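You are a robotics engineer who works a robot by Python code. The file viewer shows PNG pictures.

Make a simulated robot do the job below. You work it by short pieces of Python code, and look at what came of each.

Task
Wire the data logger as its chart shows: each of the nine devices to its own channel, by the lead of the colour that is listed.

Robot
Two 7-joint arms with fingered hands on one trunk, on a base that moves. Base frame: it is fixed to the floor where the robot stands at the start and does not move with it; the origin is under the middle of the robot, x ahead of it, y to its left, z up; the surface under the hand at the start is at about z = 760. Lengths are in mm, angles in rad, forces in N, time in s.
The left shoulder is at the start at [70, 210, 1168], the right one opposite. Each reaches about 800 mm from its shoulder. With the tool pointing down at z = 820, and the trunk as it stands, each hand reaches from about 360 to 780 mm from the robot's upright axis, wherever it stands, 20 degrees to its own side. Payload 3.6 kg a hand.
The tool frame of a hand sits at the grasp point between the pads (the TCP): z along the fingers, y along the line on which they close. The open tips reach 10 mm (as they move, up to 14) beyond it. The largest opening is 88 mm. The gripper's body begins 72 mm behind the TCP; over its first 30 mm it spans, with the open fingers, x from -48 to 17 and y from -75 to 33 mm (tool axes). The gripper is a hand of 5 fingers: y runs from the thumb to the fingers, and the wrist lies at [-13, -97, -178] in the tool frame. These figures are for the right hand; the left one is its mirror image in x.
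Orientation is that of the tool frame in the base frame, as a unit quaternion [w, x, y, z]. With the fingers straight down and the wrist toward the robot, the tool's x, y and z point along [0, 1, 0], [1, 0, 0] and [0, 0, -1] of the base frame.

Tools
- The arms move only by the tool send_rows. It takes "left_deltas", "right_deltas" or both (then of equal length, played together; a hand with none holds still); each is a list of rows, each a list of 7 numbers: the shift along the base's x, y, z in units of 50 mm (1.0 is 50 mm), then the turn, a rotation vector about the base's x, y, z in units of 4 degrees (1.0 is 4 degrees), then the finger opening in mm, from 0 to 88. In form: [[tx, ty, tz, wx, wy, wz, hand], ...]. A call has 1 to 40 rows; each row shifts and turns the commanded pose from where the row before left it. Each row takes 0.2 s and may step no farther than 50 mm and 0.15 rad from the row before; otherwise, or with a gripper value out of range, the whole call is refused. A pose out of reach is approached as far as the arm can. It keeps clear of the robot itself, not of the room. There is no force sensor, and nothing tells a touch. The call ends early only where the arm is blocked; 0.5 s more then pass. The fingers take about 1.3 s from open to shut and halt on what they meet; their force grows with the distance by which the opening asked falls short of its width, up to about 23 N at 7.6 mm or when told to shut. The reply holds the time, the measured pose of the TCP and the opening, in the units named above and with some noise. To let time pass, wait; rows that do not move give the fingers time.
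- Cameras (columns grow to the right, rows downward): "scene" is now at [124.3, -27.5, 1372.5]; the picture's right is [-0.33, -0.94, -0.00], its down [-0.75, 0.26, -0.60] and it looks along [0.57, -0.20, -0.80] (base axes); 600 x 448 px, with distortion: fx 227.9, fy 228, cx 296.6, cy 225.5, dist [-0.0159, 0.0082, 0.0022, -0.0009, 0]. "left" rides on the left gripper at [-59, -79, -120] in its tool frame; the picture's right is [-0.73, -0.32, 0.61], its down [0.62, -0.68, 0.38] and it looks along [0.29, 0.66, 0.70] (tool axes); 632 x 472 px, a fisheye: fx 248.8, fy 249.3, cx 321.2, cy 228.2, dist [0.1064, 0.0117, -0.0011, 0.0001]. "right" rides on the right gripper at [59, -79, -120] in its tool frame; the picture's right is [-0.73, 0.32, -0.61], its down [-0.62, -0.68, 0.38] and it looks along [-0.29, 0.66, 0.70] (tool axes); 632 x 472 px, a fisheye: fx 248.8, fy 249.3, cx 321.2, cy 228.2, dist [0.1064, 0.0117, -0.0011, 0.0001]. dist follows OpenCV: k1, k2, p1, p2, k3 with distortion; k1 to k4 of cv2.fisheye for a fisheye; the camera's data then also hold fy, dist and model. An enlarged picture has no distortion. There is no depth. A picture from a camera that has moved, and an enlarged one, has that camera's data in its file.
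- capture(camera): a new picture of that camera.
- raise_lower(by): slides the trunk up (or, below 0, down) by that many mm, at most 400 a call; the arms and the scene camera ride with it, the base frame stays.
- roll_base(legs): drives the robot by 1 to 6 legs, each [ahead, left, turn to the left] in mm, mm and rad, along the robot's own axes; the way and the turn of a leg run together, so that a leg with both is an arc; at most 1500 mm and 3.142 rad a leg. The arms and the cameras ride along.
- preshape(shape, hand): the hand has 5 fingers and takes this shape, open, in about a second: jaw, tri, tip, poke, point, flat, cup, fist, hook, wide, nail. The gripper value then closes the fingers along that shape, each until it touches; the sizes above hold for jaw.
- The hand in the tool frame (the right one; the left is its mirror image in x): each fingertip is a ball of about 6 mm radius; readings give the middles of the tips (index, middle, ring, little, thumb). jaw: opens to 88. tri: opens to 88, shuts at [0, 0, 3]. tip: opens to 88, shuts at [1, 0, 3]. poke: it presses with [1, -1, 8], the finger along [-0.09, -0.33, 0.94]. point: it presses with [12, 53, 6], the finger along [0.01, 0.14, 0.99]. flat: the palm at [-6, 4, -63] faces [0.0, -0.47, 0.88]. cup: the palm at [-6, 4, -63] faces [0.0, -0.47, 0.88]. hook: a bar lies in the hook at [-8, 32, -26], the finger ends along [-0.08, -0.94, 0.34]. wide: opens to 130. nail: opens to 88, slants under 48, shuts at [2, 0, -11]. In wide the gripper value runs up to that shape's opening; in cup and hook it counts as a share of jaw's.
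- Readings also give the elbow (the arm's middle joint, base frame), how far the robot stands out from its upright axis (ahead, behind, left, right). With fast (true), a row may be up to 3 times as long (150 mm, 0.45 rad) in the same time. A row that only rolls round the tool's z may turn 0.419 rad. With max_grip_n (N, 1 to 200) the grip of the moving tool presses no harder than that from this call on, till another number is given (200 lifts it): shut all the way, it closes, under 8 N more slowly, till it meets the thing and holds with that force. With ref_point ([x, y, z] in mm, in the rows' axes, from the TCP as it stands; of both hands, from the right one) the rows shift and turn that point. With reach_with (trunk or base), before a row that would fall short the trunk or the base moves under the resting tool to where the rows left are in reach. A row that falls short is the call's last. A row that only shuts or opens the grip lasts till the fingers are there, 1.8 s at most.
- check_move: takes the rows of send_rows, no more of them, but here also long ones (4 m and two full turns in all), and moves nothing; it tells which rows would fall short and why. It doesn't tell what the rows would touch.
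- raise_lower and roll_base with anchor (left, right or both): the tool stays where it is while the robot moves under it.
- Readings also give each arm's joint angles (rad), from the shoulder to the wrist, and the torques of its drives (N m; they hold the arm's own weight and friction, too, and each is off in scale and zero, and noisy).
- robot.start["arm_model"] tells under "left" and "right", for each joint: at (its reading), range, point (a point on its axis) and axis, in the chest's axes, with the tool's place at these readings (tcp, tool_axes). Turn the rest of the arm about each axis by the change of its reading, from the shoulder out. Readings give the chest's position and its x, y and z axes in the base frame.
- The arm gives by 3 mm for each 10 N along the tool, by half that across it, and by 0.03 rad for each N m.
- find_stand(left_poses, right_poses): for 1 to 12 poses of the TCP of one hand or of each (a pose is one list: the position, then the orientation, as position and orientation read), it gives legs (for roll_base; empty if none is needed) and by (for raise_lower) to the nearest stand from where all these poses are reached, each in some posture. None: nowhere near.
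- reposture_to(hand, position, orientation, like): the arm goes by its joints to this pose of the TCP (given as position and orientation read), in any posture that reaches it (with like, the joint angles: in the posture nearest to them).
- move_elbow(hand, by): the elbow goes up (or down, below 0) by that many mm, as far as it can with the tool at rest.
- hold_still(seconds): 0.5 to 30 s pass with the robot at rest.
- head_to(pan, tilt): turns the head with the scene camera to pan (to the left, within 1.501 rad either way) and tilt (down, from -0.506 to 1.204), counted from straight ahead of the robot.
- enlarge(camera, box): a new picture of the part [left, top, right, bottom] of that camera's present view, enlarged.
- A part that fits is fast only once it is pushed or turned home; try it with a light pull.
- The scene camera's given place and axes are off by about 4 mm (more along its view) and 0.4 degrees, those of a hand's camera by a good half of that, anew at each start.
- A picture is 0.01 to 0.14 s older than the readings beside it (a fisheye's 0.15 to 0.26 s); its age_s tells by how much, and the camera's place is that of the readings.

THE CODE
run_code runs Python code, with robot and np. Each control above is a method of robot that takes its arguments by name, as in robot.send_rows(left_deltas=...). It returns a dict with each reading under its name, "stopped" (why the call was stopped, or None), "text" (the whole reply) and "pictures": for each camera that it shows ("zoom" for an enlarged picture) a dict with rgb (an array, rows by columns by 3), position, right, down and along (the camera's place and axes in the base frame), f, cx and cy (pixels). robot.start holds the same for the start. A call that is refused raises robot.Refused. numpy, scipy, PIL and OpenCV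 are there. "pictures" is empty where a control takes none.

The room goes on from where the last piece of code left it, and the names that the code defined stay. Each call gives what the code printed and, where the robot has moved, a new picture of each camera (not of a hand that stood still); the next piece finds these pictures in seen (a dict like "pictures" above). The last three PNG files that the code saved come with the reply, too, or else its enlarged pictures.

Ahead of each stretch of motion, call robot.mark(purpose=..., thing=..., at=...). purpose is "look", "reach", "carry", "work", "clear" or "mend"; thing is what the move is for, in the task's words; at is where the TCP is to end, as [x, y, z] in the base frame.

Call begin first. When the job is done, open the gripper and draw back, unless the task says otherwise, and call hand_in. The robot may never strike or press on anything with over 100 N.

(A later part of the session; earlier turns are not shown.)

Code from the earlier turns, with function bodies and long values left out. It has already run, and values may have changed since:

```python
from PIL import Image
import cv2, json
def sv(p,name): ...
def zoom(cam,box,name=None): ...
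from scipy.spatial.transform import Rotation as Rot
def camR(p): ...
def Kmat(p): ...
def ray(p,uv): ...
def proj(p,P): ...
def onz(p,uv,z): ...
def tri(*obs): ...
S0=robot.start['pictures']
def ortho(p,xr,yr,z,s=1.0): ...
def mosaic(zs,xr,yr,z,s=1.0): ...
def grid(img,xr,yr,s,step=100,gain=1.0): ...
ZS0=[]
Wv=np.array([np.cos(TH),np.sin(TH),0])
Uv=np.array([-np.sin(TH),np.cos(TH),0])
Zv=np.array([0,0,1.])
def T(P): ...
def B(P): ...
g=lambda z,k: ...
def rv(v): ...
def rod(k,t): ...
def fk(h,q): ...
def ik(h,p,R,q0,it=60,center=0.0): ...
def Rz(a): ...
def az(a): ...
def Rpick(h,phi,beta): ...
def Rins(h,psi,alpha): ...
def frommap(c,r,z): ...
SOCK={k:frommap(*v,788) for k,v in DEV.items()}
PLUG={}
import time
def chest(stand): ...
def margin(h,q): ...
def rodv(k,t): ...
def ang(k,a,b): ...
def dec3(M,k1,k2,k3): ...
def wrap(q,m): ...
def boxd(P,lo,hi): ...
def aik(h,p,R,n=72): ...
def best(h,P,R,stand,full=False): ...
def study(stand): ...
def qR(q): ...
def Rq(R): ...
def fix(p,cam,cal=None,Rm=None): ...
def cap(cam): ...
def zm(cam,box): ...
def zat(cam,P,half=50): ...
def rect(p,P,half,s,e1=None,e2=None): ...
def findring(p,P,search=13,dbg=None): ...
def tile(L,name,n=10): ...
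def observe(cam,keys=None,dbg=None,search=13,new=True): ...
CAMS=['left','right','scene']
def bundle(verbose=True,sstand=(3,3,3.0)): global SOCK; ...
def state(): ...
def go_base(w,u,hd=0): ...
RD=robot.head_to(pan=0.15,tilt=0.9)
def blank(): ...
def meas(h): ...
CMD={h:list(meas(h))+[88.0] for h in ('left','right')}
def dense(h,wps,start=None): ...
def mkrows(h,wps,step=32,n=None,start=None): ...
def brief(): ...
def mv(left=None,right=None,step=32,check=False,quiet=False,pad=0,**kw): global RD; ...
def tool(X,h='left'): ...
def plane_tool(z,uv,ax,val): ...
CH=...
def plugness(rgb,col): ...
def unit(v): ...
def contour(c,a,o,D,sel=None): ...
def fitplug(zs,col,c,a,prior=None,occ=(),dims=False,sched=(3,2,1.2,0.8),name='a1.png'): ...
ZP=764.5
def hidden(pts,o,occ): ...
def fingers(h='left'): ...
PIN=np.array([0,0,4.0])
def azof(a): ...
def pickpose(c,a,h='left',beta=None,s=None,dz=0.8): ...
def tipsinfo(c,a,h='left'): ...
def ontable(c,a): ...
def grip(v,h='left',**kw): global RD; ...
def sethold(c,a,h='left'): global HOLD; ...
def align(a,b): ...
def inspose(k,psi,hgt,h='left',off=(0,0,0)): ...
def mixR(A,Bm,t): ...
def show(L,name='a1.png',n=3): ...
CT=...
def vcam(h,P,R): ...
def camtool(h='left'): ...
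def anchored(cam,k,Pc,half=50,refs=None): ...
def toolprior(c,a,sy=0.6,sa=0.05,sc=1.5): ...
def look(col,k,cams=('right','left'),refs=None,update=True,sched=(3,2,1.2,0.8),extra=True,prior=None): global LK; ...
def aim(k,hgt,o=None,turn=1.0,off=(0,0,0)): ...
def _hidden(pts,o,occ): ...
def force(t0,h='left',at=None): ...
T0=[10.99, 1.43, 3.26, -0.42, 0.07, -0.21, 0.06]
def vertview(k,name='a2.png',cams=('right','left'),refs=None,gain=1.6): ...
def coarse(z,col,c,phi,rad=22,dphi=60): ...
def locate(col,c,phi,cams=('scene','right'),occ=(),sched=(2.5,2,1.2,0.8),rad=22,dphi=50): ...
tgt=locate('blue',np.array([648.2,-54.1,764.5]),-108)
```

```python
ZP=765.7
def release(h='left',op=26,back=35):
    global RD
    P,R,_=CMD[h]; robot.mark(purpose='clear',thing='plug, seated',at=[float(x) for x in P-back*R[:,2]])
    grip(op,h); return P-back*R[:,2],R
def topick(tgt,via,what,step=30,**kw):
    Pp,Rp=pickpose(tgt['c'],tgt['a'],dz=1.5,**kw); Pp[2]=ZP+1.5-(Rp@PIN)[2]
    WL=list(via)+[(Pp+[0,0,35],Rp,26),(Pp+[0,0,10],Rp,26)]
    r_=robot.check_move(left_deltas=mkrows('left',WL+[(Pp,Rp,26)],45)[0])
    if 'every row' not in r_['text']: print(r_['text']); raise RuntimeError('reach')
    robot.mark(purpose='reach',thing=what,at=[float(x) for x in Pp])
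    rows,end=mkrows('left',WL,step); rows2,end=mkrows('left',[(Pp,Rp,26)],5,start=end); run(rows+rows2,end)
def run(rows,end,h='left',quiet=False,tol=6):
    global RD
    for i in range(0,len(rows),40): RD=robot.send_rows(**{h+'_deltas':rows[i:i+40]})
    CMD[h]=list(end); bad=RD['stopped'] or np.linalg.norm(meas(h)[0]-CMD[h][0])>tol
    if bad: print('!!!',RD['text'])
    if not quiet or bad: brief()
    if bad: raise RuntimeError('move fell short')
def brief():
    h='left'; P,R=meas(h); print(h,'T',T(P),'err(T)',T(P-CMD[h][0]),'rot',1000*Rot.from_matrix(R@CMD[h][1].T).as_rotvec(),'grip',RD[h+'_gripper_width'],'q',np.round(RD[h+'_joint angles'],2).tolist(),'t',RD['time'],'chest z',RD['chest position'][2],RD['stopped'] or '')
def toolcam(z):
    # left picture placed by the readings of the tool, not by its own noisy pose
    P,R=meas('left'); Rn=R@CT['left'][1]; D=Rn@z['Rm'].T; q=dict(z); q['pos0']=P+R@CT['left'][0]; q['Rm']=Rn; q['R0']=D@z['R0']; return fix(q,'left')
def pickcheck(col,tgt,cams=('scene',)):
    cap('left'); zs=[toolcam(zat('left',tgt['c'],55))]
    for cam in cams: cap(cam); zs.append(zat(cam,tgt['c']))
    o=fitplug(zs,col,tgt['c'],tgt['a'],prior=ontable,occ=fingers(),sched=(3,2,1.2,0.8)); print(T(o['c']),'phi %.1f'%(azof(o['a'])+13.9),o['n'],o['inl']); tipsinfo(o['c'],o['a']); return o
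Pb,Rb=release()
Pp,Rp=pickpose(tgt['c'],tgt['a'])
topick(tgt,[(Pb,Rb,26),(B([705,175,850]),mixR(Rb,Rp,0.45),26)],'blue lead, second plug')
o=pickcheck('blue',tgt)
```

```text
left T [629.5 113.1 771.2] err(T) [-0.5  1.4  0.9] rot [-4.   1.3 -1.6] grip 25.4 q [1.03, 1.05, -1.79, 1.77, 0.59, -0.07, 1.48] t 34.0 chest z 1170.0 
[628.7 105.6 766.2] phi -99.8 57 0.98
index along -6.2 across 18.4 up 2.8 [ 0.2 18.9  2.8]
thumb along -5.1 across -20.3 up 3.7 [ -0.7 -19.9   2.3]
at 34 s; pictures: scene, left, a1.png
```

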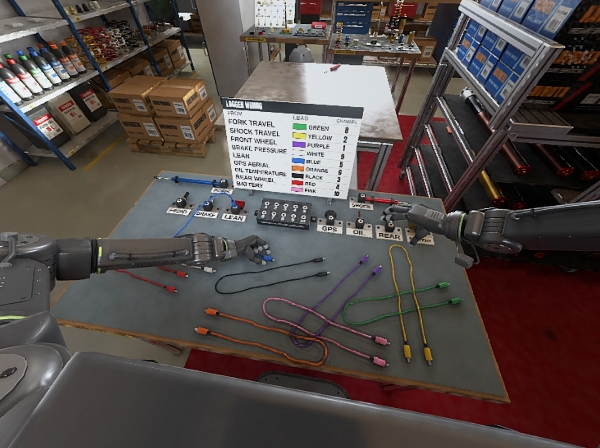

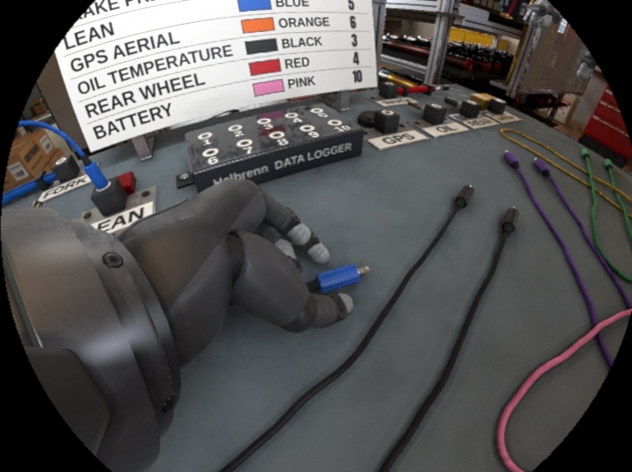

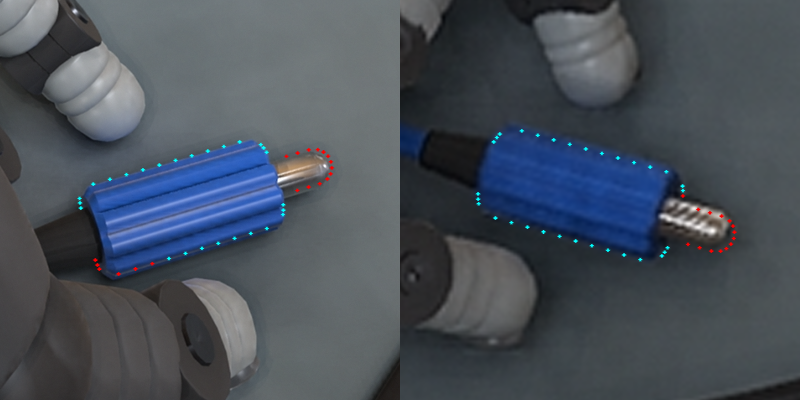

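```python
def closeon(col,o,along=-3.5,up=0.0,cams=('scene',)):
    P,R=meas('left'); p=az(azof(o['a'])); n=np.cross(Zv,p); D=Rz((azof(o['a'])+90-azof(R[:,1])+180)%360-180)
    Pn=o['c']+along*p-D@R@np.array([0,0,2.8]); Pn[2]=ZP+up-(R@np.array([0,0,2.8]))[2]
    rows,end=mkrows('left',[(CMD['left'][0]+Pn-P,D@CMD['left'][1],20)],4); run(rows+[[0,0,0,0,0,0,0.]],(end[0],end[1],0.))
    cap('left'); zs=[toolcam(zat('left',o['c'],55))]
    for cam in cams: cap(cam); zs.append(zat(cam,o['c']))
    q=fitplug(zs,col,o['c'],o['a'],prior=lambda c,a:[(c[2]-ZP-0.3)/0.7,(a[2]-0.035)/0.02],occ=fingers(),sched=(3,2,1.2,0.8),name='a0.png'); sethold(q['c'],q['a']); return q
def carry(k,psi,via,what,hgt=7,step=28,lift=28,over=(-10,-6,16)):
    Pi,Ri=inspose(k,psi,hgt); P0,R0,_=CMD['left']
    WL=([(P0+[0,0,lift],R0)] if lift else [])+[(B(p),mixR(R0,Ri,t) if np.isscalar(t) else t) for p,t in via]+[(Pi+B(over),Ri)]
    r_=robot.check_move(left_deltas=mkrows('left',WL+[(Pi,Ri)],48)[0])
    if 'every row' not in r_['text']: print(r_['text']); raise RuntimeError('reach')
    robot.mark(purpose='carry',thing=what,at=[float(x) for x in Pi])
    rows,end=mkrows('left',WL,step); rows2,end=mkrows('left',[(Pi,Ri)],8,start=end); run(rows+rows2,end)
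q=closeon('blue',o)
assert 9<RD['left_gripper_width']<16
carry(5,-50,[((680,30,860),0.5)],'blue lead to channel 5',over=(-22,-3,16))
time.sleep(0.4); o=look('blue',5,refs=[10,4])
```

```text
left T [630.3 111.4 770.7] err(T) [0.2 1.9 3.8] rot [-5.   1.   0.2] grip 12.9 q [1.07, 1.04, -1.85, 1.75, 0.61, -0.04, 1.47] t 35.7 chest z 1169.9 
hold c [-3.5 -0.4  6.3] a [-78.7   2.4  61.6] alpha 51.9
left T [830.2  15.7 829.9] err(T) [ 0.3  0.9 -0.3] rot [-2.9  4.2  1.7] grip 11.7 q [1.45, 0.23, -2.12, 1.34, 0.26, -0.9, 0.79] t 42.4 chest z 1167.5 
right ring (5, array([-0.6, -0.7, -2.1]), np.float64(7.71)); left ring (5, array([ 0.4, -0.8,  0.5]), np.float64(7.64)); 
hold c [-2.1  1.8  8.8] a [-77.7  -2.6  62.9] alpha 51.0
tip-sock [3.3 2.  6.2] tilt% [-2.3  4.6] n 26 1.0
at 42 s; pictures: scene, left, a0.png, a1.png
```

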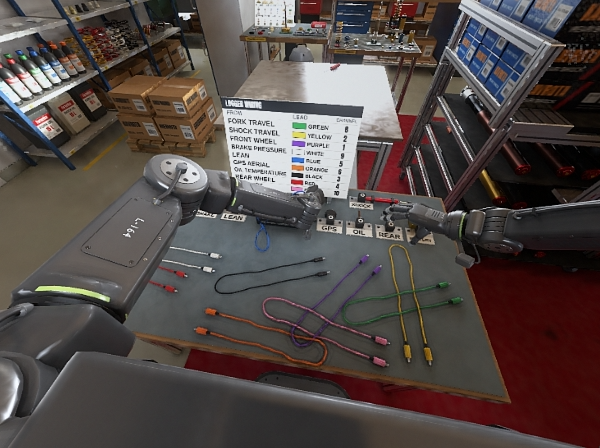

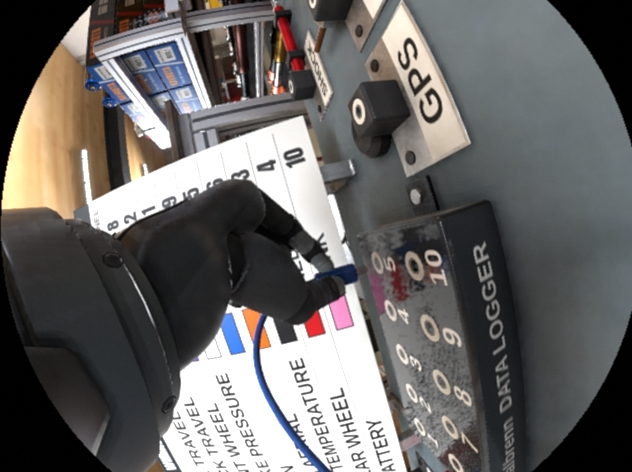

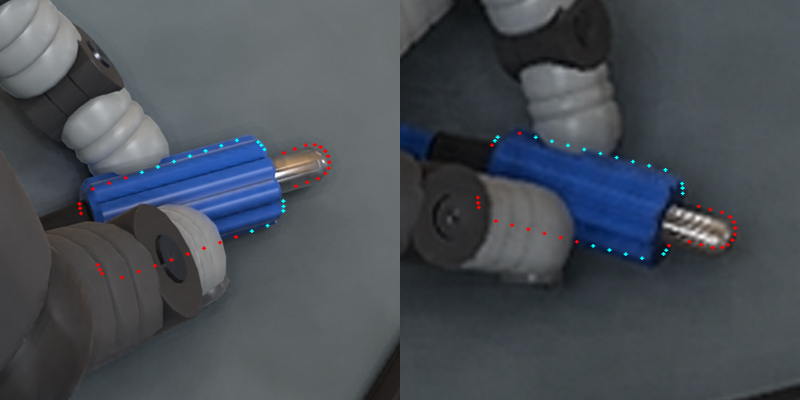

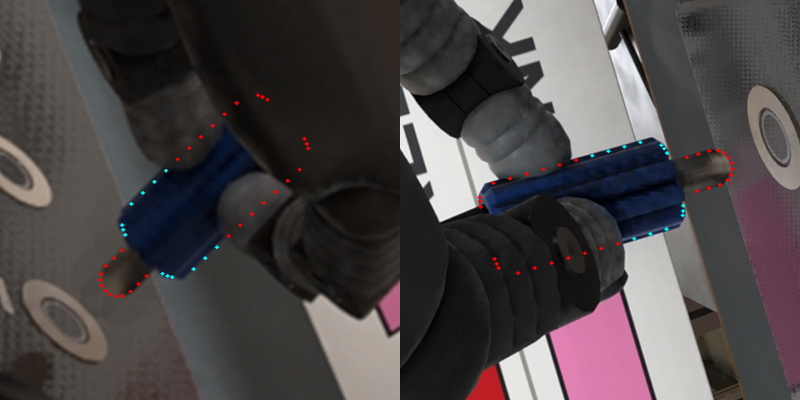

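```python
def enter(col,k,refs=None,turn=0.7,depth=-2.5,cams=('right','left')):
    global T0
    T0=RD['left_joint torques']; hgt=(LK['tip']-SOCK[k])[2]
    Pn,Rn=aim(k,depth,turn=turn); robot.mark(purpose='work',thing=f'{col} plug into '+(k if isinstance(k,str) else f'channel {k}'),at=[float(x) for x in Pn-[0,0,7]])
    rows,end=mkrows('left',[(Pn+[0,0,min(hgt,3.5)-depth],Rn)],4); rows2,end=mkrows('left',[(Pn,Rn)],3.2,start=end); run(rows+rows2,end)
    print('F',force(T0)[0]); time.sleep(0.3); return look(col,k,refs=refs,cams=cams)
LK['a']=unit(LK['a']+B([0.02,0,0]))
o=enter('blue',5,refs=[10,4]); vertview(5)
```

```text
left T [826.5  13.8 821.8] err(T) [-0.1  0.1  0.3] rot [0.4 5.8 0.3] grip 11.7 q [1.42, 0.24, -2.11, 1.34, 0.22, -0.9, 0.82] t 44.2 chest z 1167.5 
F [ 1.2  0.5 -3.1]
right ring (10, array([-0.6, -0.9, -2.2]), np.float64(7.69)); left ring (5, array([-0. ,  0.1,  0. ]), np.float64(7.68)); 
hold c [-1.3  1.7  9. ] a [-76.7  -3.7  64.1] alpha 50.1
tip-sock [ 0.   0.2 -1.5] tilt% [-1.9  3.4] n 24 1.0
at 44 s; pictures: scene, left, a1.png, a2.png
```

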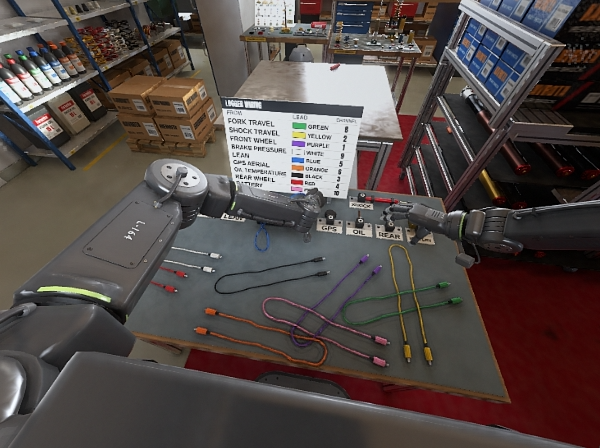

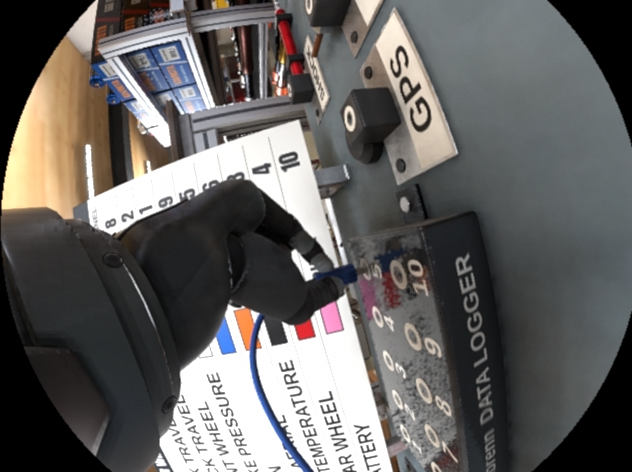

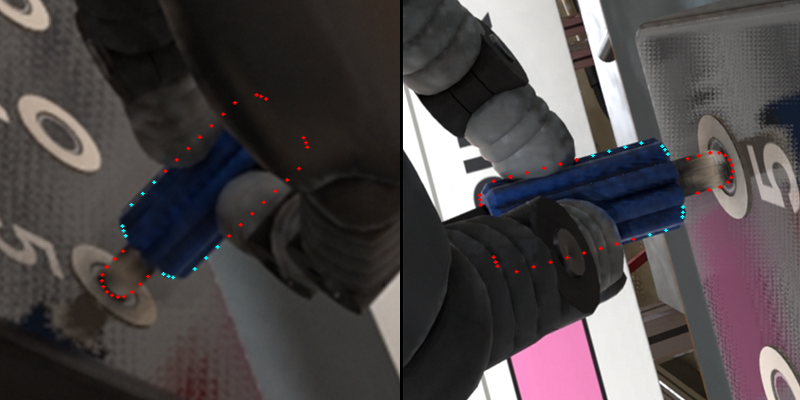

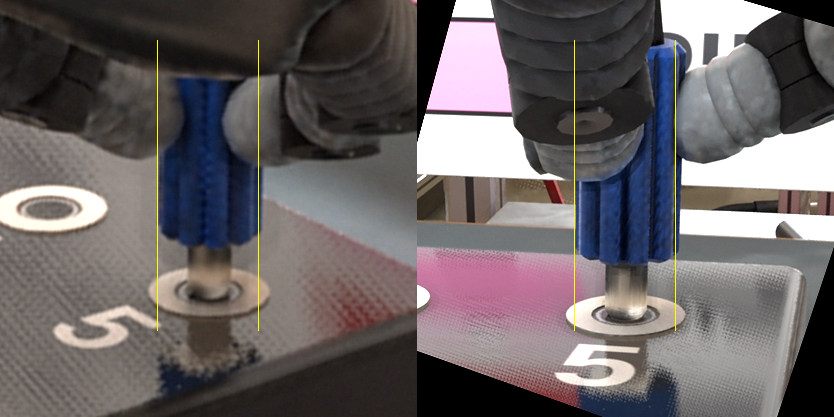

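```python
def push(col,k,refs=None,extra=4.5,side=1.0,cams=('right','left')):
    P,R=meas('left'); y=az(azof(R[:,1])); qd=az(azof(R[:,2])); d=(LK['tip']-SOCK[k]); lat=side*(-1.3*y+1.7*qd); dz=-(9.6+d[2]+extra); P0=CMD['left'][0]
    rows,end=mkrows('left',[(P0+0.25*lat+[0,0,0.3*dz],None),(P0+0.9*lat+[0,0,0.7*dz],None),(P0+lat+[0,0,dz],None)],3.5,n=5); run(rows,end,tol=9)
    print('F',force(T0)[0]); time.sleep(0.3); o=look(col,k,refs=refs,cams=cams); vertview(k,refs=refs,cams=cams); return o
o=push('blue',5,refs=[10,4])
```

```text
left T [826.5  14.3 812.1] err(T) [-0.6 -1.6  3.2] rot [0.6 1.3 2.1] grip 11.7 q [1.4, 0.24, -2.11, 1.31, 0.2, -0.88, 0.83] t 45.6 chest z 1168.1 
F [-0.7  3.9 -9.4]
right ring (10, array([-0.9, -0.5, -1.9]), np.float64(7.69)); left ring (10, array([ 0.3, -0.2,  0.7]), np.float64(7.5)); 
hold c [0.6 1.6 7.6] a [-77.2  -2.   63.6] alpha 50.5
tip-sock [ 0.3  0.4 -8.7] tilt% [-0.9  1.8] n 21 0.95
at 46 s; pictures: scene, left, a1.png, a2.png
```

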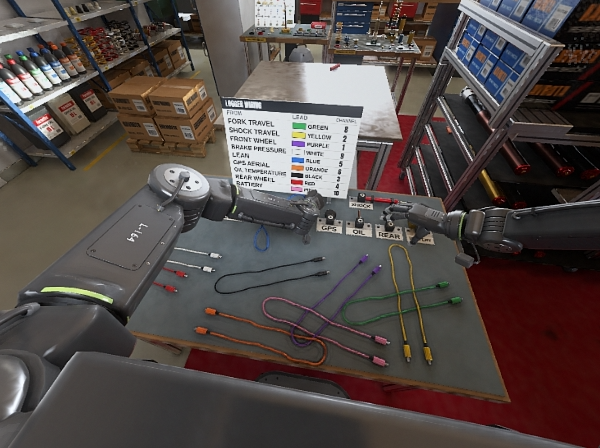

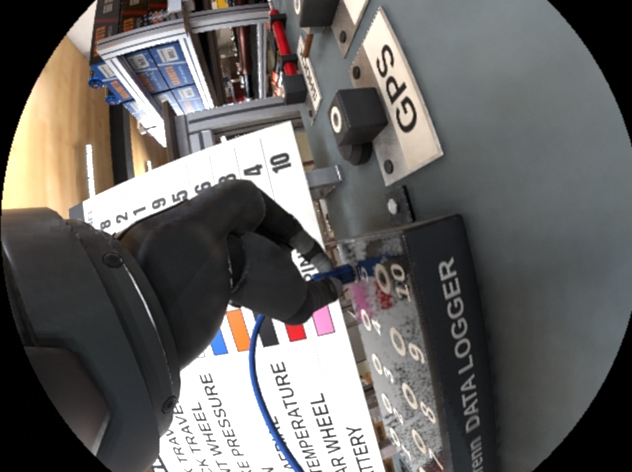

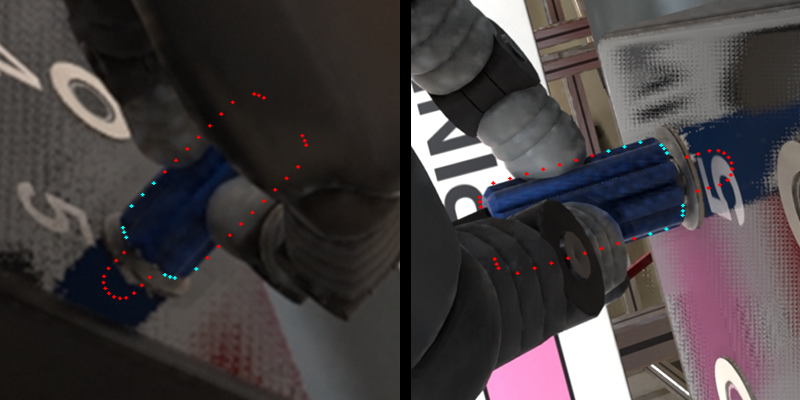

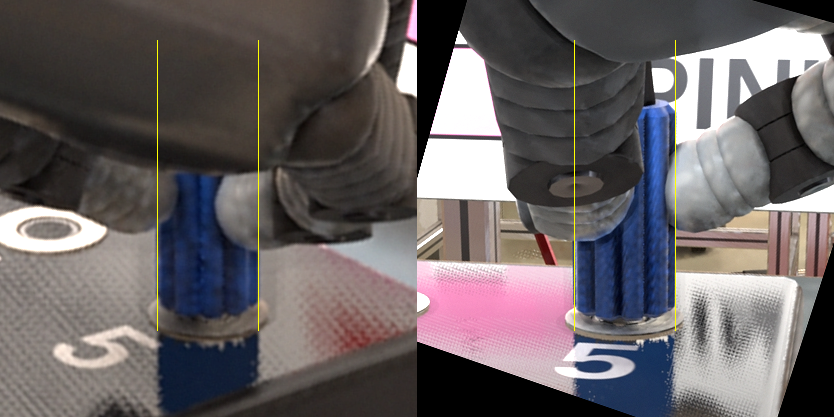

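```python
def more(col,k,dz=2.5,off=(0,0),refs=None,cams=('right','left')):
    rows,end=mkrows('left',[(CMD['left'][0]+B([off[0],off[1],-dz]),None)],3); run(rows,end,tol=10)
    print('F',force(T0)[0]); time.sleep(0.3); o=look(col,k,refs=refs,cams=cams); vertview(k,refs=refs,cams=cams); return o
o=more('blue',5,refs=[10,4])
```

```text
left T [824.6  14.6 810.8] err(T) [-2.4 -1.2  4.4] rot [ 0.6 -3.3 -0.5] grip 11.7 q [1.39, 0.23, -2.1, 1.3, 0.19, -0.88, 0.84] t 46.2 chest z 1168.6 
F [  1.1   3.6 -14.7]
right ring (10, array([-0.8, -0.5, -1.8]), np.float64(7.68)); left ring (10, array([ 0. , -0.5, -0.2]), np.float64(7.69)); 
hold c [1.2 2.9 8.5] a [-76.8  -2.   64.1] alpha 50.1
tip-sock [  0.4   0.6 -10.1] tilt% [0.1 2.3] n 21 1.0
at 46 s; pictures: scene, a1.png, a2.png
```

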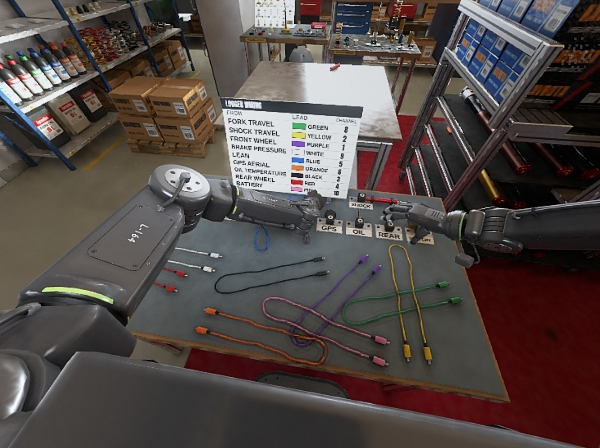

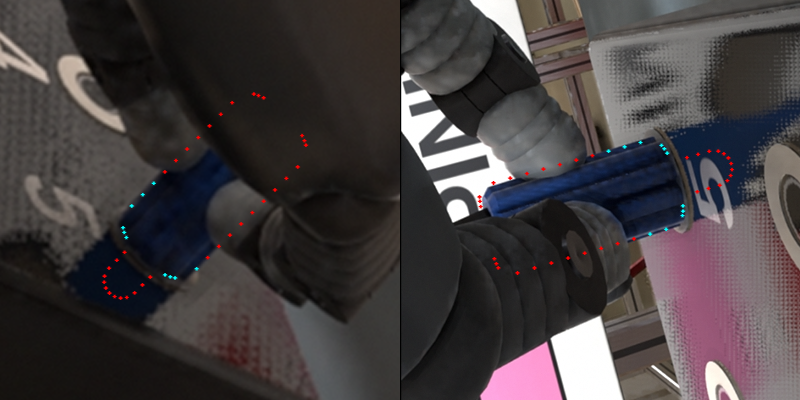

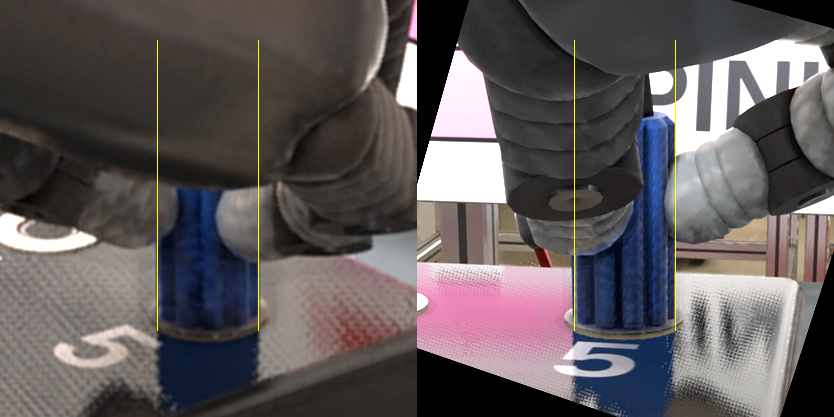

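```python
cap('right'); cap('left'); cap('scene')
show([g(zat('right',B([760,130,850]),95),1.5),g(zat('left',B([800,130,840]),200),1.5)],'a2.png')
tgt=locate('white',PLUG['white',0][0]+[4,0,0],PLUG['white',0][1],cams=('right',))
```

```text
Traceback (most recent call last):
  File "code44", line 3, in <module>
    show([g(zat('right',B([760,130,850]),95),1.5),g(zat('left',B([800,130,840]),200),1.5)],'a2.png')
                                                  ~^^^^^^^^^^^^^^^^^^^^^^^^^^^^^^^^^^^^^^
  File "code7", line 14, in <lambda>
    g=lambda z,k:np.clip(z['rgb'].astype(float)*k,0,255).astype(np.uint8)
                         ~^^^^^^^
TypeError: 'NoneType' object is not subscriptable
at 46 s; pictures: 312_zoom.png
```

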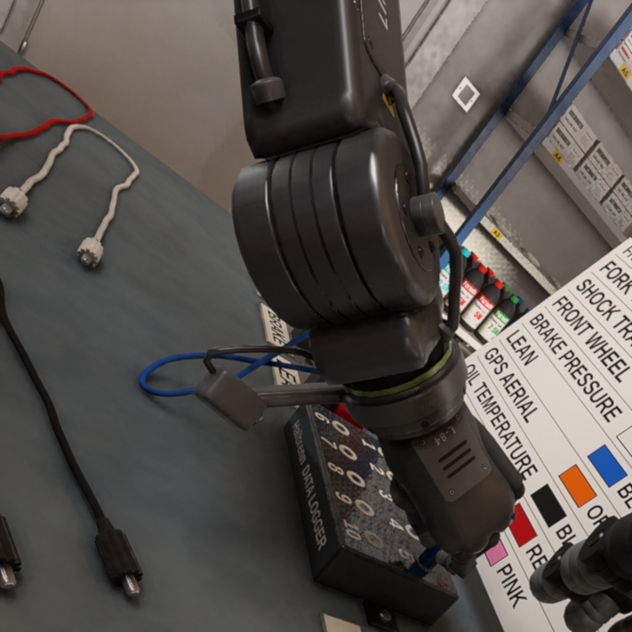

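```python
def recal(p,cam,Rm):
    p=dict(p); p['R0']=camR(p); p['Rm']=Rm; p['pos0']=np.array(p['position'],float); return fix(p,cam)
ZC=[recal(z,'scene',camR(S0['scene'])) for z in ZS0]; P0L={}; ims=[]
for (k,i),(c,phi) in PLUG.items():
    if k=='blue': continue
    c=np.r_[c[:2]+[4,0],ZP]; z=min(ZC,key=lambda z:np.abs((proj(z,c)-[300,223])/[300,223]).max())
    c,ph=coarse(z,k,c,phi,8,12); o=fitplug([z],k,c,unit(az(ph)+[0,0,0.025]),prior=ontable,sched=(2,1.2,0.8),name=None); P0L[k,i]=o; ims.append(cv2.resize(o['ims'][0],(200,200)))
    print(k,i,T(o['c']),round(azof(o['a'])+13.9,1),o['inl'])
tile(ims,'a2.png',8)
def release(h='left',op=26,back=35,unload=5):
    P,R,_=CMD[h]; robot.mark(purpose='clear',thing='plug, seated',at=[float(x) for x in P-back*R[:,2]])
    Pm=meas(h)[0]; Pn=np.r_[Pm[:2],P[2]+unload]; d=(Pn-P)/50
    run([[float(d[0]),float(d[1]),float(d[2]),0,0,0,0.],[0,0,0,0,0,0,float(op)]],(Pn,R,float(op)),quiet=True); return Pn-back*R[:,2],R
tgt=P0L['white',0]
Pb,Rb=release(); Pp,Rp=pickpose(tgt['c'],tgt['a'])
topick(tgt,[(Pb,Rb,26),(B([700,10,890]),mixR(Rb,Rp,0.25),26),(B([620,170,870]),mixR(Rb,Rp,0.8),26)],'white lead, first plug')
o=pickcheck('white',tgt)
cap('right'); show([g(zat('right',B([770,130,830]),80),1.5),g(zat('scene',B([770,150,800]),65),1.5)],'a3.png')
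```

```text
red 0 [539.1 346.2 765.7] -100.7 1.0
red 1 [491.8 354.8 765.7] -100.8 1.0
white 0 [614.5 269.5 765.7] -95.3 1.0
white 1 [566.4 273.3 765.6] -95.8 1.0
black 0 [641.1 -40.7 765.7] -75.1 1.0
black 1 [595.6 -57.2 765.7] -76.1 1.0
purple 0 [ 669.4 -187.9  765.7] -38.9 1.0
purple 1 [ 637.8 -224.4  765.7] -39.1 1.0
green 0 [ 619.1 -409.   765.7] -68.6 1.0
green 1 [ 576.7 -432.6  765.7] -67.1 1.0
yellow 0 [ 429.9 -283.   765.8] 179.5 1.0
yellow 1 [ 432.2 -331.7  765.7] 183.4 1.0
pink 0 [ 444.9 -221.9  765.8] -100.9 1.0
pink 1 [ 398.4 -214.8  765.8] -103.9 1.0
orange 0 [449.3 217.  765.7] 85.6 1.0
orange 1 [400.4 221.9 765.8] 86.7 1.0
left T [614.  277.6 769.9] err(T) [-1.   2.6 -0.4] rot [ 0.1  2.  -4.5] grip 26.8 q [0.66, 1.3, -1.37, 1.55, 2.79, -0.38, -0.83] t 53.2 chest z 1171.0 
[613.  269.6 765.3] phi -95.3 57 0.98
index along -6.0 across 19.3 up 1.3 [ 0.6 19.1  3.8]
thumb along -7.1 across -18.4 up 3.8 [ -0.3 -18.6   1.3]
at 53 s; pictures: scene, left, a2.png, a1.png, a3.png
```

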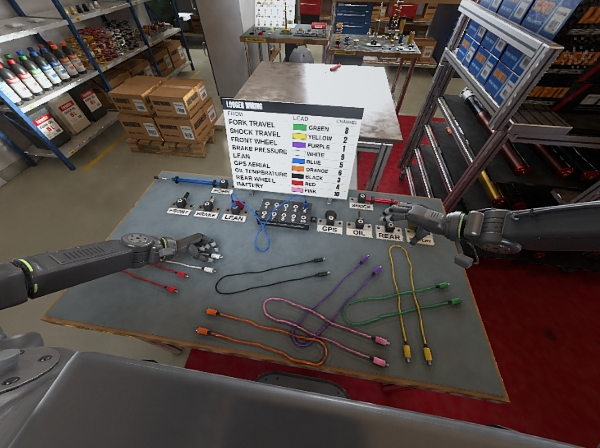

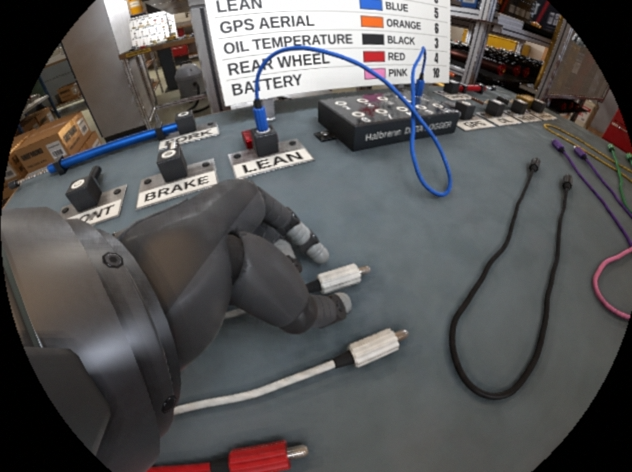

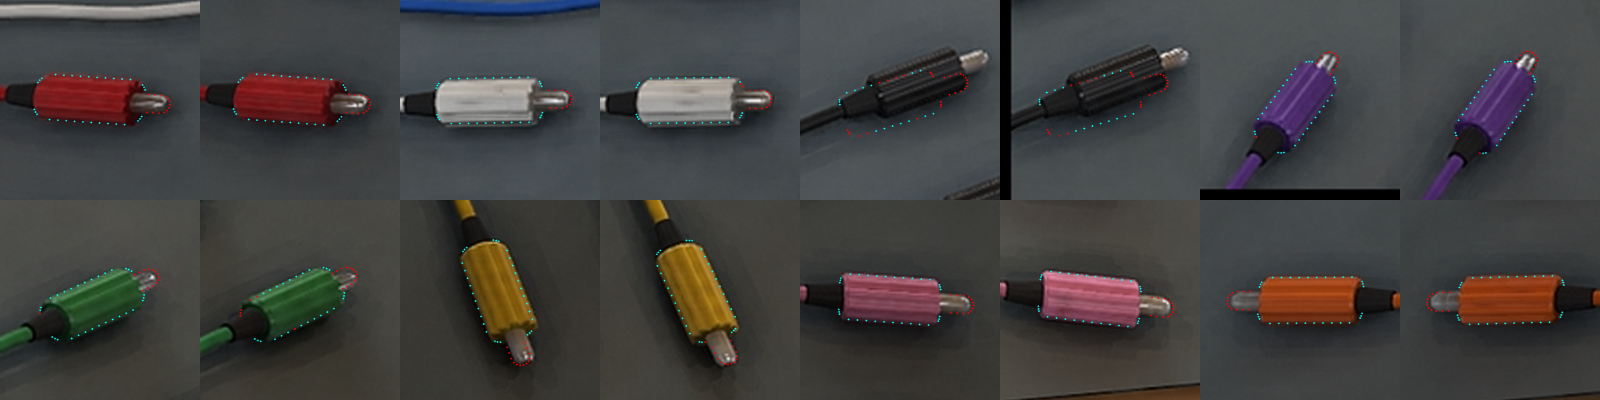

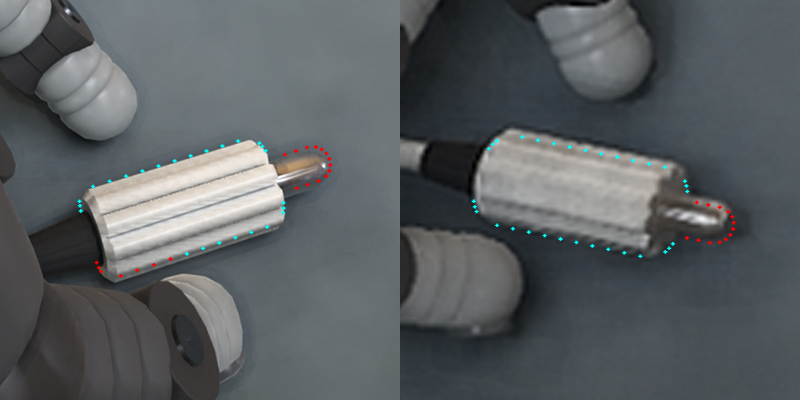

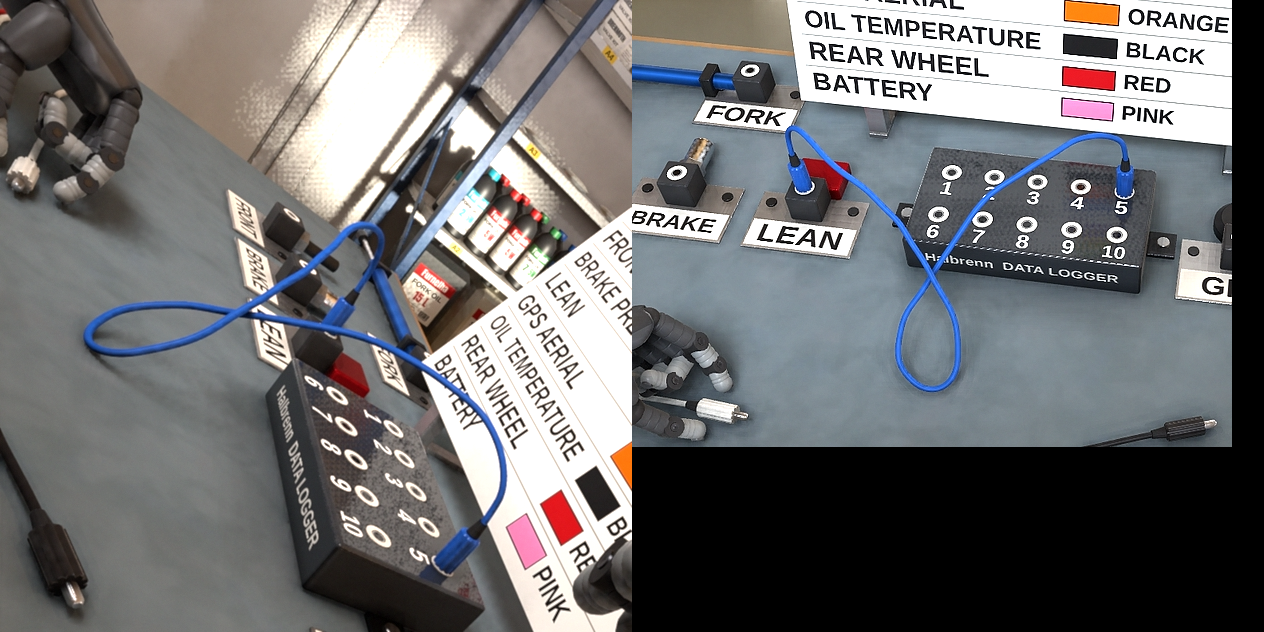

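```python
import matplotlib; matplotlib.use('Agg'); import matplotlib.pyplot as plt
```

```text
Traceback (most recent call last):
  File "code46", line 2, in <module>
    import matplotlib; matplotlib.use('Agg'); import matplotlib.pyplot as plt
    ^^^^^^^^^^^^^^^^^
ModuleNotFoundError: No module named 'matplotlib'
at 53 s; pictures: none, as the robot has not moved
```

```python
def cmask(rgb,col):
    hsv=cv2.cvtColor(cv2.GaussianBlur(rgb,(0,0),0.7),cv2.COLOR_RGB2HSV).astype(float); H,S_,V=hsv[...,0]*2,hsv[...,1]/255,hsv[...,2]/255
    dh=lambda h:np.abs((H-h+180)%360-180)
    if col=='black': return (V<0.2)&(S_<0.5)
    if col=='white': return (V>0.5)&(S_<0.2)
    return {'blue':(dh(218)<14)&(S_>0.5),'red':(dh(357)<9)&(S_>0.62),'green':(dh(130)<25)&(S_>0.4),'yellow':(dh(43)<9)&(S_>0.65),'purple':(dh(277)<16)&(S_>0.45),'pink':(dh(333)<16)&(S_>0.25)&(S_<0.62),'orange':(dh(21)<8)&(S_>0.7)}[col]&(V>0.08)
def cloud(zs,col,wr=(620,890),ur=(-100,300),zr=(761,930),st=2.0,need=None):
    Wg,Ug,Zg=np.meshgrid(np.arange(*wr,st),np.arange(*ur,st),np.arange(*zr,st),indexing='ij'); X=np.c_[Wg.ravel(),Ug.ravel(),Zg.ravel()]; miss=np.zeros(len(X),int); need=need or len(zs)
    for z in zs:
        m=cv2.dilate(cmask(z['rgb'],col).astype(np.uint8),np.ones((2,2),np.uint8)); uv=np.round(proj(z,B(X))).astype(int).reshape(-1,2); h_,w_=m.shape
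        ins=(uv[:,0]>=0)&(uv[:,0]<w_)&(uv[:,1]>=0)&(uv[:,1]<h_); hit=np.zeros(len(X),bool); hit[ins]=m[uv[ins,1],uv[ins,0]]>0; miss+=~hit; k=miss<=len(zs)-need; X=X[k]; miss=miss[k]
        if len(X)<2: break
    return X
def topview(cl,wr=(620,900),ur=(-100,300),s=2.4,name='a3.png'):
    im=np.full((int((wr[1]-wr[0])*s),int((ur[1]-ur[0])*s),3),110,np.uint8); px=lambda w,u:(int((ur[1]-u)*s),int((wr[1]-w)*s))
    for w in range(int(np.ceil(wr[0]/50))*50,wr[1],50): cv2.line(im,px(w,ur[1]),px(w,ur[0]),(125,125,125)); cv2.putText(im,str(w),px(w,ur[1]),0,0.4,(255,255,0))
    for u in range(int(np.ceil(ur[0]/50))*50,ur[1],50): cv2.line(im,px(wr[1],u),px(wr[0],u),(125,125,125)); cv2.putText(im,str(u),px(wr[1]-6,u),0,0.4,(255,255,0))
    for k,v in SOCK.items(): t=T(v); cv2.circle(im,px(*t[:2]),int(7.5*s),(230,230,230),1); cv2.putText(im,str(k),px(t[0]-14,t[1]+4),0,0.4,(230,230,230))
    for col,X in cl.items():
        cc=CH.get(col,(0,0,0) if col=='black' else (255,255,255)); done=[]
        for x in X: cv2.circle(im,px(*x[:2]),2,cc,-1)
        for x in X[np.argsort(-X[:,2])] if len(X) else []:
            if all(np.linalg.norm(x[:2]-d)>24 for d in done): done.append(x[:2]); cv2.putText(im,'%d'%(x[2]-793),px(x[0],x[1]-3),0,0.45,tuple(int(0.5*c+127) for c in cc),1,cv2.LINE_AA)
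    Image.fromarray(im).save(name)
for cam in CAMS: cap(cam)
C_=B([770,110,830]); zs=[zat('scene',C_,65),zat('right',C_,90),zat('left',C_,150)]
topview({'blue':cloud(zs,'blue')})
```

```text
at 53 s; pictures: a3.png
```

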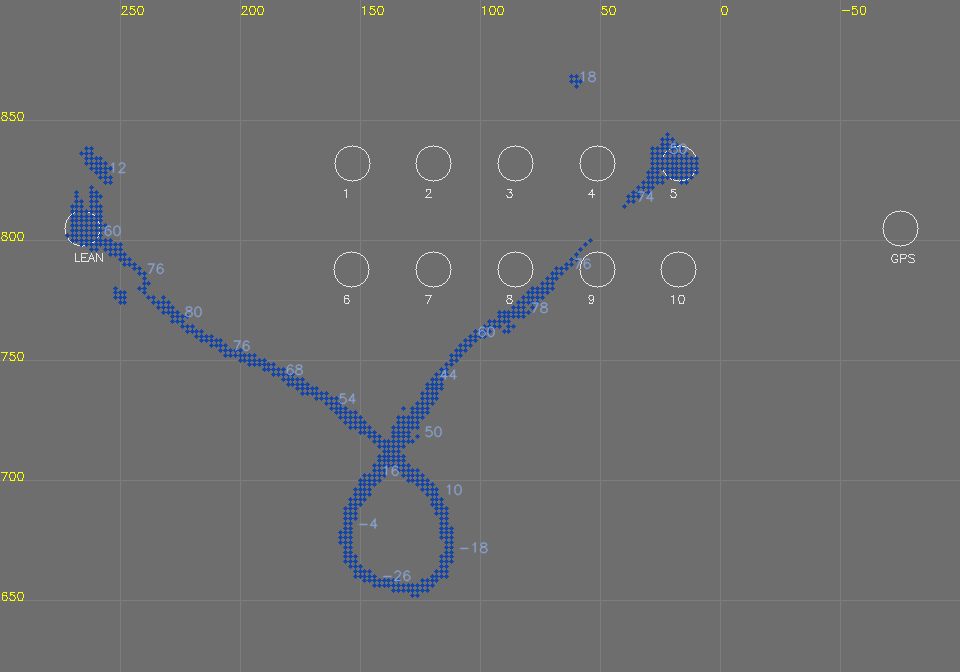

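```python
def closeon(col,o,along=-3.5,up=1.0):
    P,R=meas('left'); p=az(azof(o['a'])); D=Rz((azof(o['a'])+90-azof(R[:,1])+180)%360-180)
    Pn=o['c']+along*p-D@R@np.array([0,0.5,2.8]); Pn[2]=ZP+up-(R@np.array([0,0,2.8]))[2]
    rows,end=mkrows('left',[(CMD['left'][0]+Pn-P,D@CMD['left'][1],20)],4); run(rows+[[0,0,0,0,0,0,0.]],(end[0],end[1],0.))
    assert 8<RD['left_gripper_width']<17, 'grip'
    cap('left'); P,R=meas('left'); a0=R.T@unit(p+[0,0,0.035]); c0=np.array([-2.3,1.0,8.4])+(-along-3.5)*a0
    pr=lambda c,a:np.r_[((R.T@(c-P))[1]-1.0)/0.3,(R.T@(c-P)-c0)/2.5,(R.T@a-a0)/0.03]
    q=fitplug([toolcam(zat('left',o['c'],55))],col,P+R@c0,R@a0,prior=pr,occ=fingers(),sched=(3,2,1.2,0.8),name='a0.png'); sethold(q['c'],q['a']); return q
q=closeon('white',o)
carry(9,-50,[((600,200,860),0.3),((660,40,875),0.8),((735,25,862),1.0)],'white lead to channel 9',over=(-20,-10,12))
time.sleep(0.4); o=look('white',9,refs=[10,4,8]); vertview(9)
```

```text
left T [613.  274.1 768.5] err(T) [-1.1  1.8 -0.7] rot [-0.2  0.3 -5.5] grip 17.1 q [0.65, 1.3, -1.37, 1.56, 2.78, -0.36, -0.83] t 54.4 chest z 1170.9 
Traceback (most recent call last):
  File "code48", line 10, in <module>
    q=closeon('white',o)
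  File "code48", line 6, in closeon
    assert 8<RD['left_gripper_width']<17, 'grip'
           ^^^^^^^^^^^^^^^^^^^^^^^^^^^^^
AssertionError: grip
at 54 s; pictures: scene, left
```

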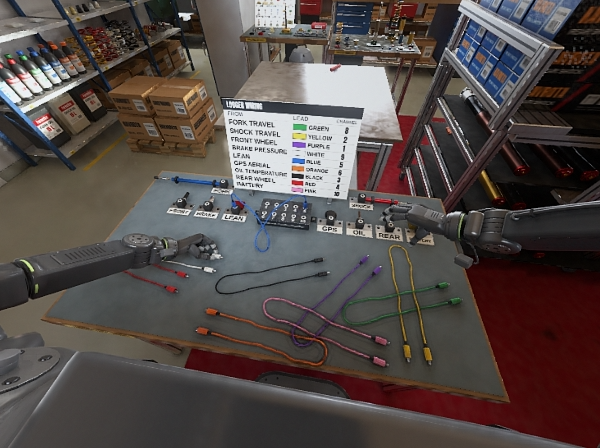

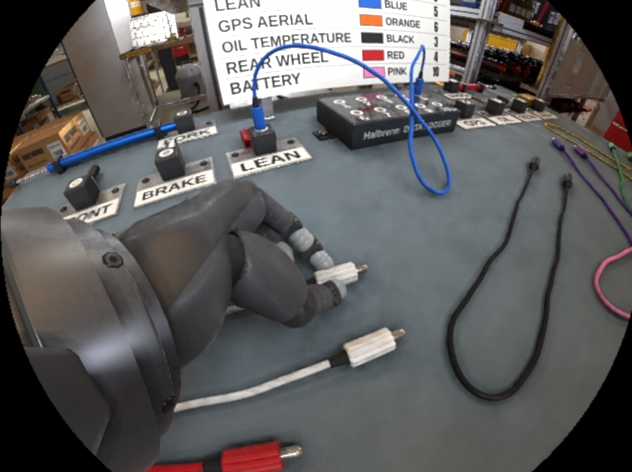

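```python
print(RD['left_fingertips'])
RD=robot.hold_still(seconds=0.5); brief(); print(RD['left_fingertips'])
cap('left');cap('right');cap('scene'); P,R=meas('left')
show([zat('left',P,50),zat('right',P,25),zat('scene',P,30)])
```

```text
[[-1.9, 9.2, 2.3], [6.7, -2.9, -47.4], [20.4, -6.6, -51.3], [29.9, -6.8, -56.8], [-0.6, -9.7, 0.9]]
left T [614.  274.3 769. ] err(T) [-0.1  2.1 -0.2] rot [-0.2  0.3 -5.5] grip 13.5 q [0.66, 1.3, -1.37, 1.56, 2.78, -0.36, -0.83] t 54.9 chest z 1170.9 
[[-0.1, 8.2, 1.7], [6.7, -2.2, -49.2], [20.3, -4.2, -54.1], [30.6, -5.5, -58.5], [-0.6, -9.7, 0.9]]
at 55 s; pictures: scene, left, a1.png
```

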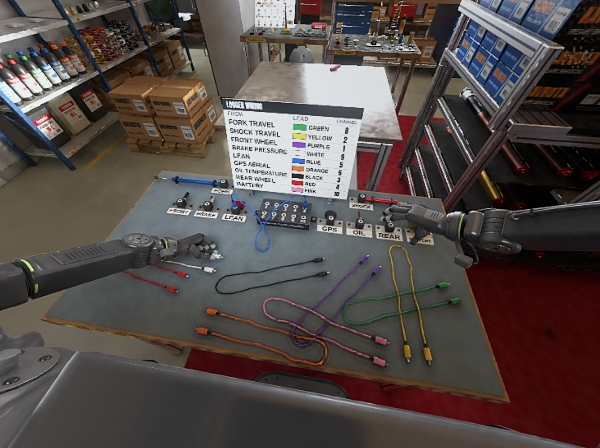

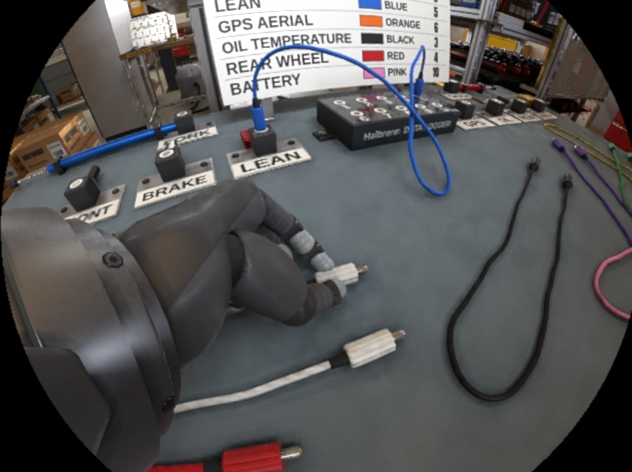

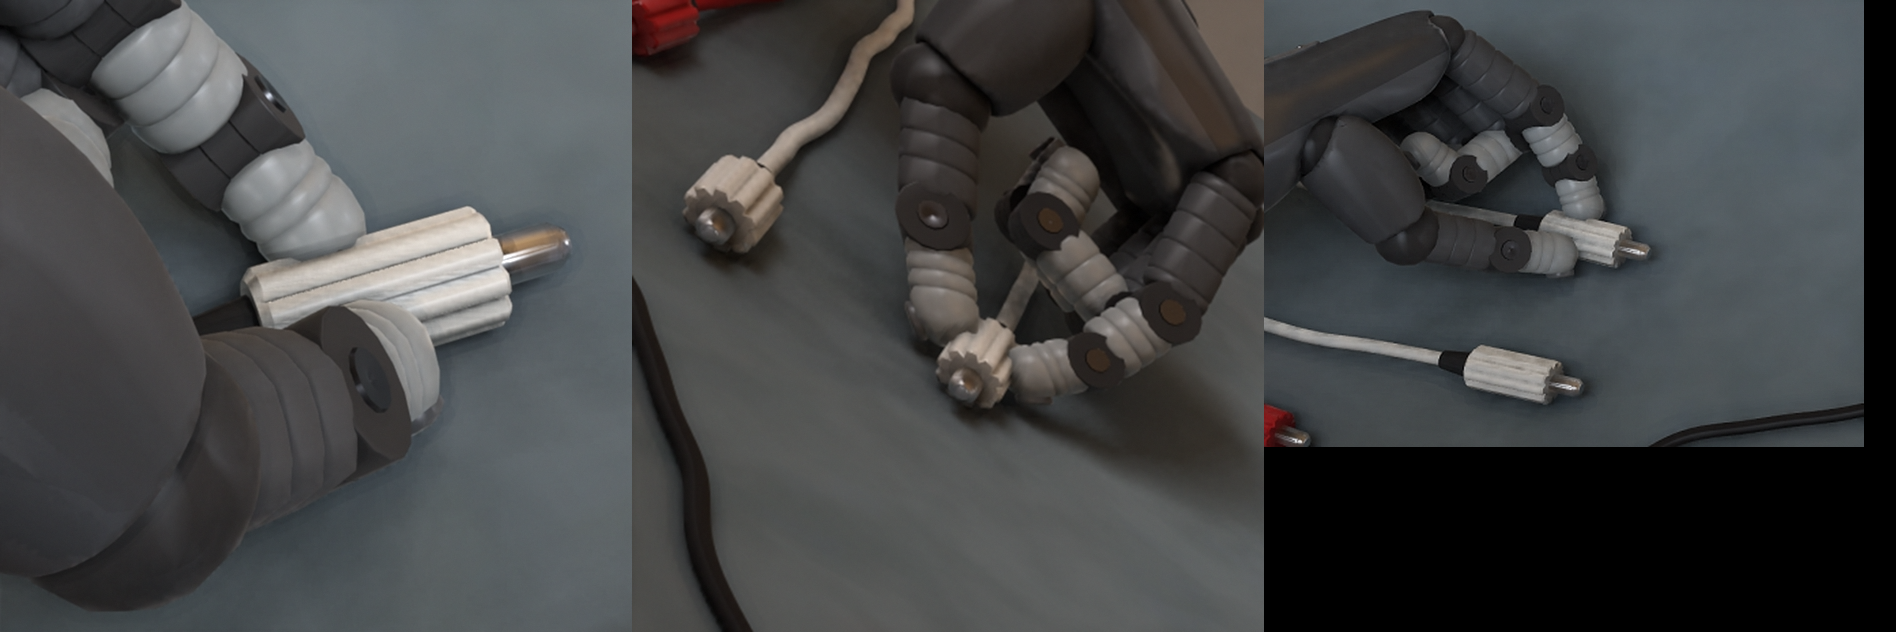

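```python
def inhand(col,o,along=-3.5):
    p=az(azof(o['a'])); cap('left'); P,R=meas('left'); a0=R.T@unit(p+[0,0,0.035]); c0=np.array([-2.3,1.0,8.4])+(-along-3.5)*a0
    pr=lambda c,a:np.r_[((R.T@(c-P))[1]-1.0)/0.3,(R.T@(c-P)-c0)/2.5,(R.T@a-a0)/0.03]
    q=fitplug([toolcam(zat('left',o['c'],55))],col,P+R@c0,R@a0,prior=pr,occ=fingers(),sched=(3,2,1.2,0.8),name='a0.png'); sethold(q['c'],q['a']); return q
def closeon(col,o,along=-3.5,up=1.0):
    P,R=meas('left'); p=az(azof(o['a'])); D=Rz((azof(o['a'])+90-azof(R[:,1])+180)%360-180)
    Pn=o['c']+along*p-D@R@np.array([0,0.5,2.8]); Pn[2]=ZP+up-(R@np.array([0,0,2.8]))[2]
    rows,end=mkrows('left',[(CMD['left'][0]+Pn-P,D@CMD['left'][1],20)],4); run(rows+[[0,0,0,0,0,0,0.]]*3,(end[0],end[1],0.))
    assert 8<RD['left_gripper_width']<17.5, 'grip'
    return inhand(col,o,along)
q=inhand('white',o)
carry(9,-50,[((600,200,860),0.3),((660,40,875),0.8),((735,25,862),1.0)],'white lead to channel 9',over=(-20,-10,12))
time.sleep(0.4); o=look('white',9,refs=[10,4,8]); vertview(9)
```

```text
hold c [-2.   0.9  8.4] a [-78.7  -0.2  61.7] alpha 51.9
left T [783.   49.  831.2] err(T) [-0.   0.5  0.9] rot [ 0.2  1.  -0.7] grip 0.3 q [1.14, 0.5, -1.7, 1.61, 0.01, -1.05, 0.52] t 61.4 chest z 1170.8 
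right ring (9, array([-1. , -0.6, -2.4]), np.float64(7.77)); left ring (9, array([-0.3,  0.9, -0.3]), np.float64(7.72)); 
hold c [-0.5  2.1  8.3] a [-84.8 -15.6  50.7] alpha 59.1
tip-sock [-3.1  1.1  9.6] tilt% [-19.5   3.8] n 15 1.0
at 65 s; pictures: scene, left, a0.png, a1.png, a2.png
```

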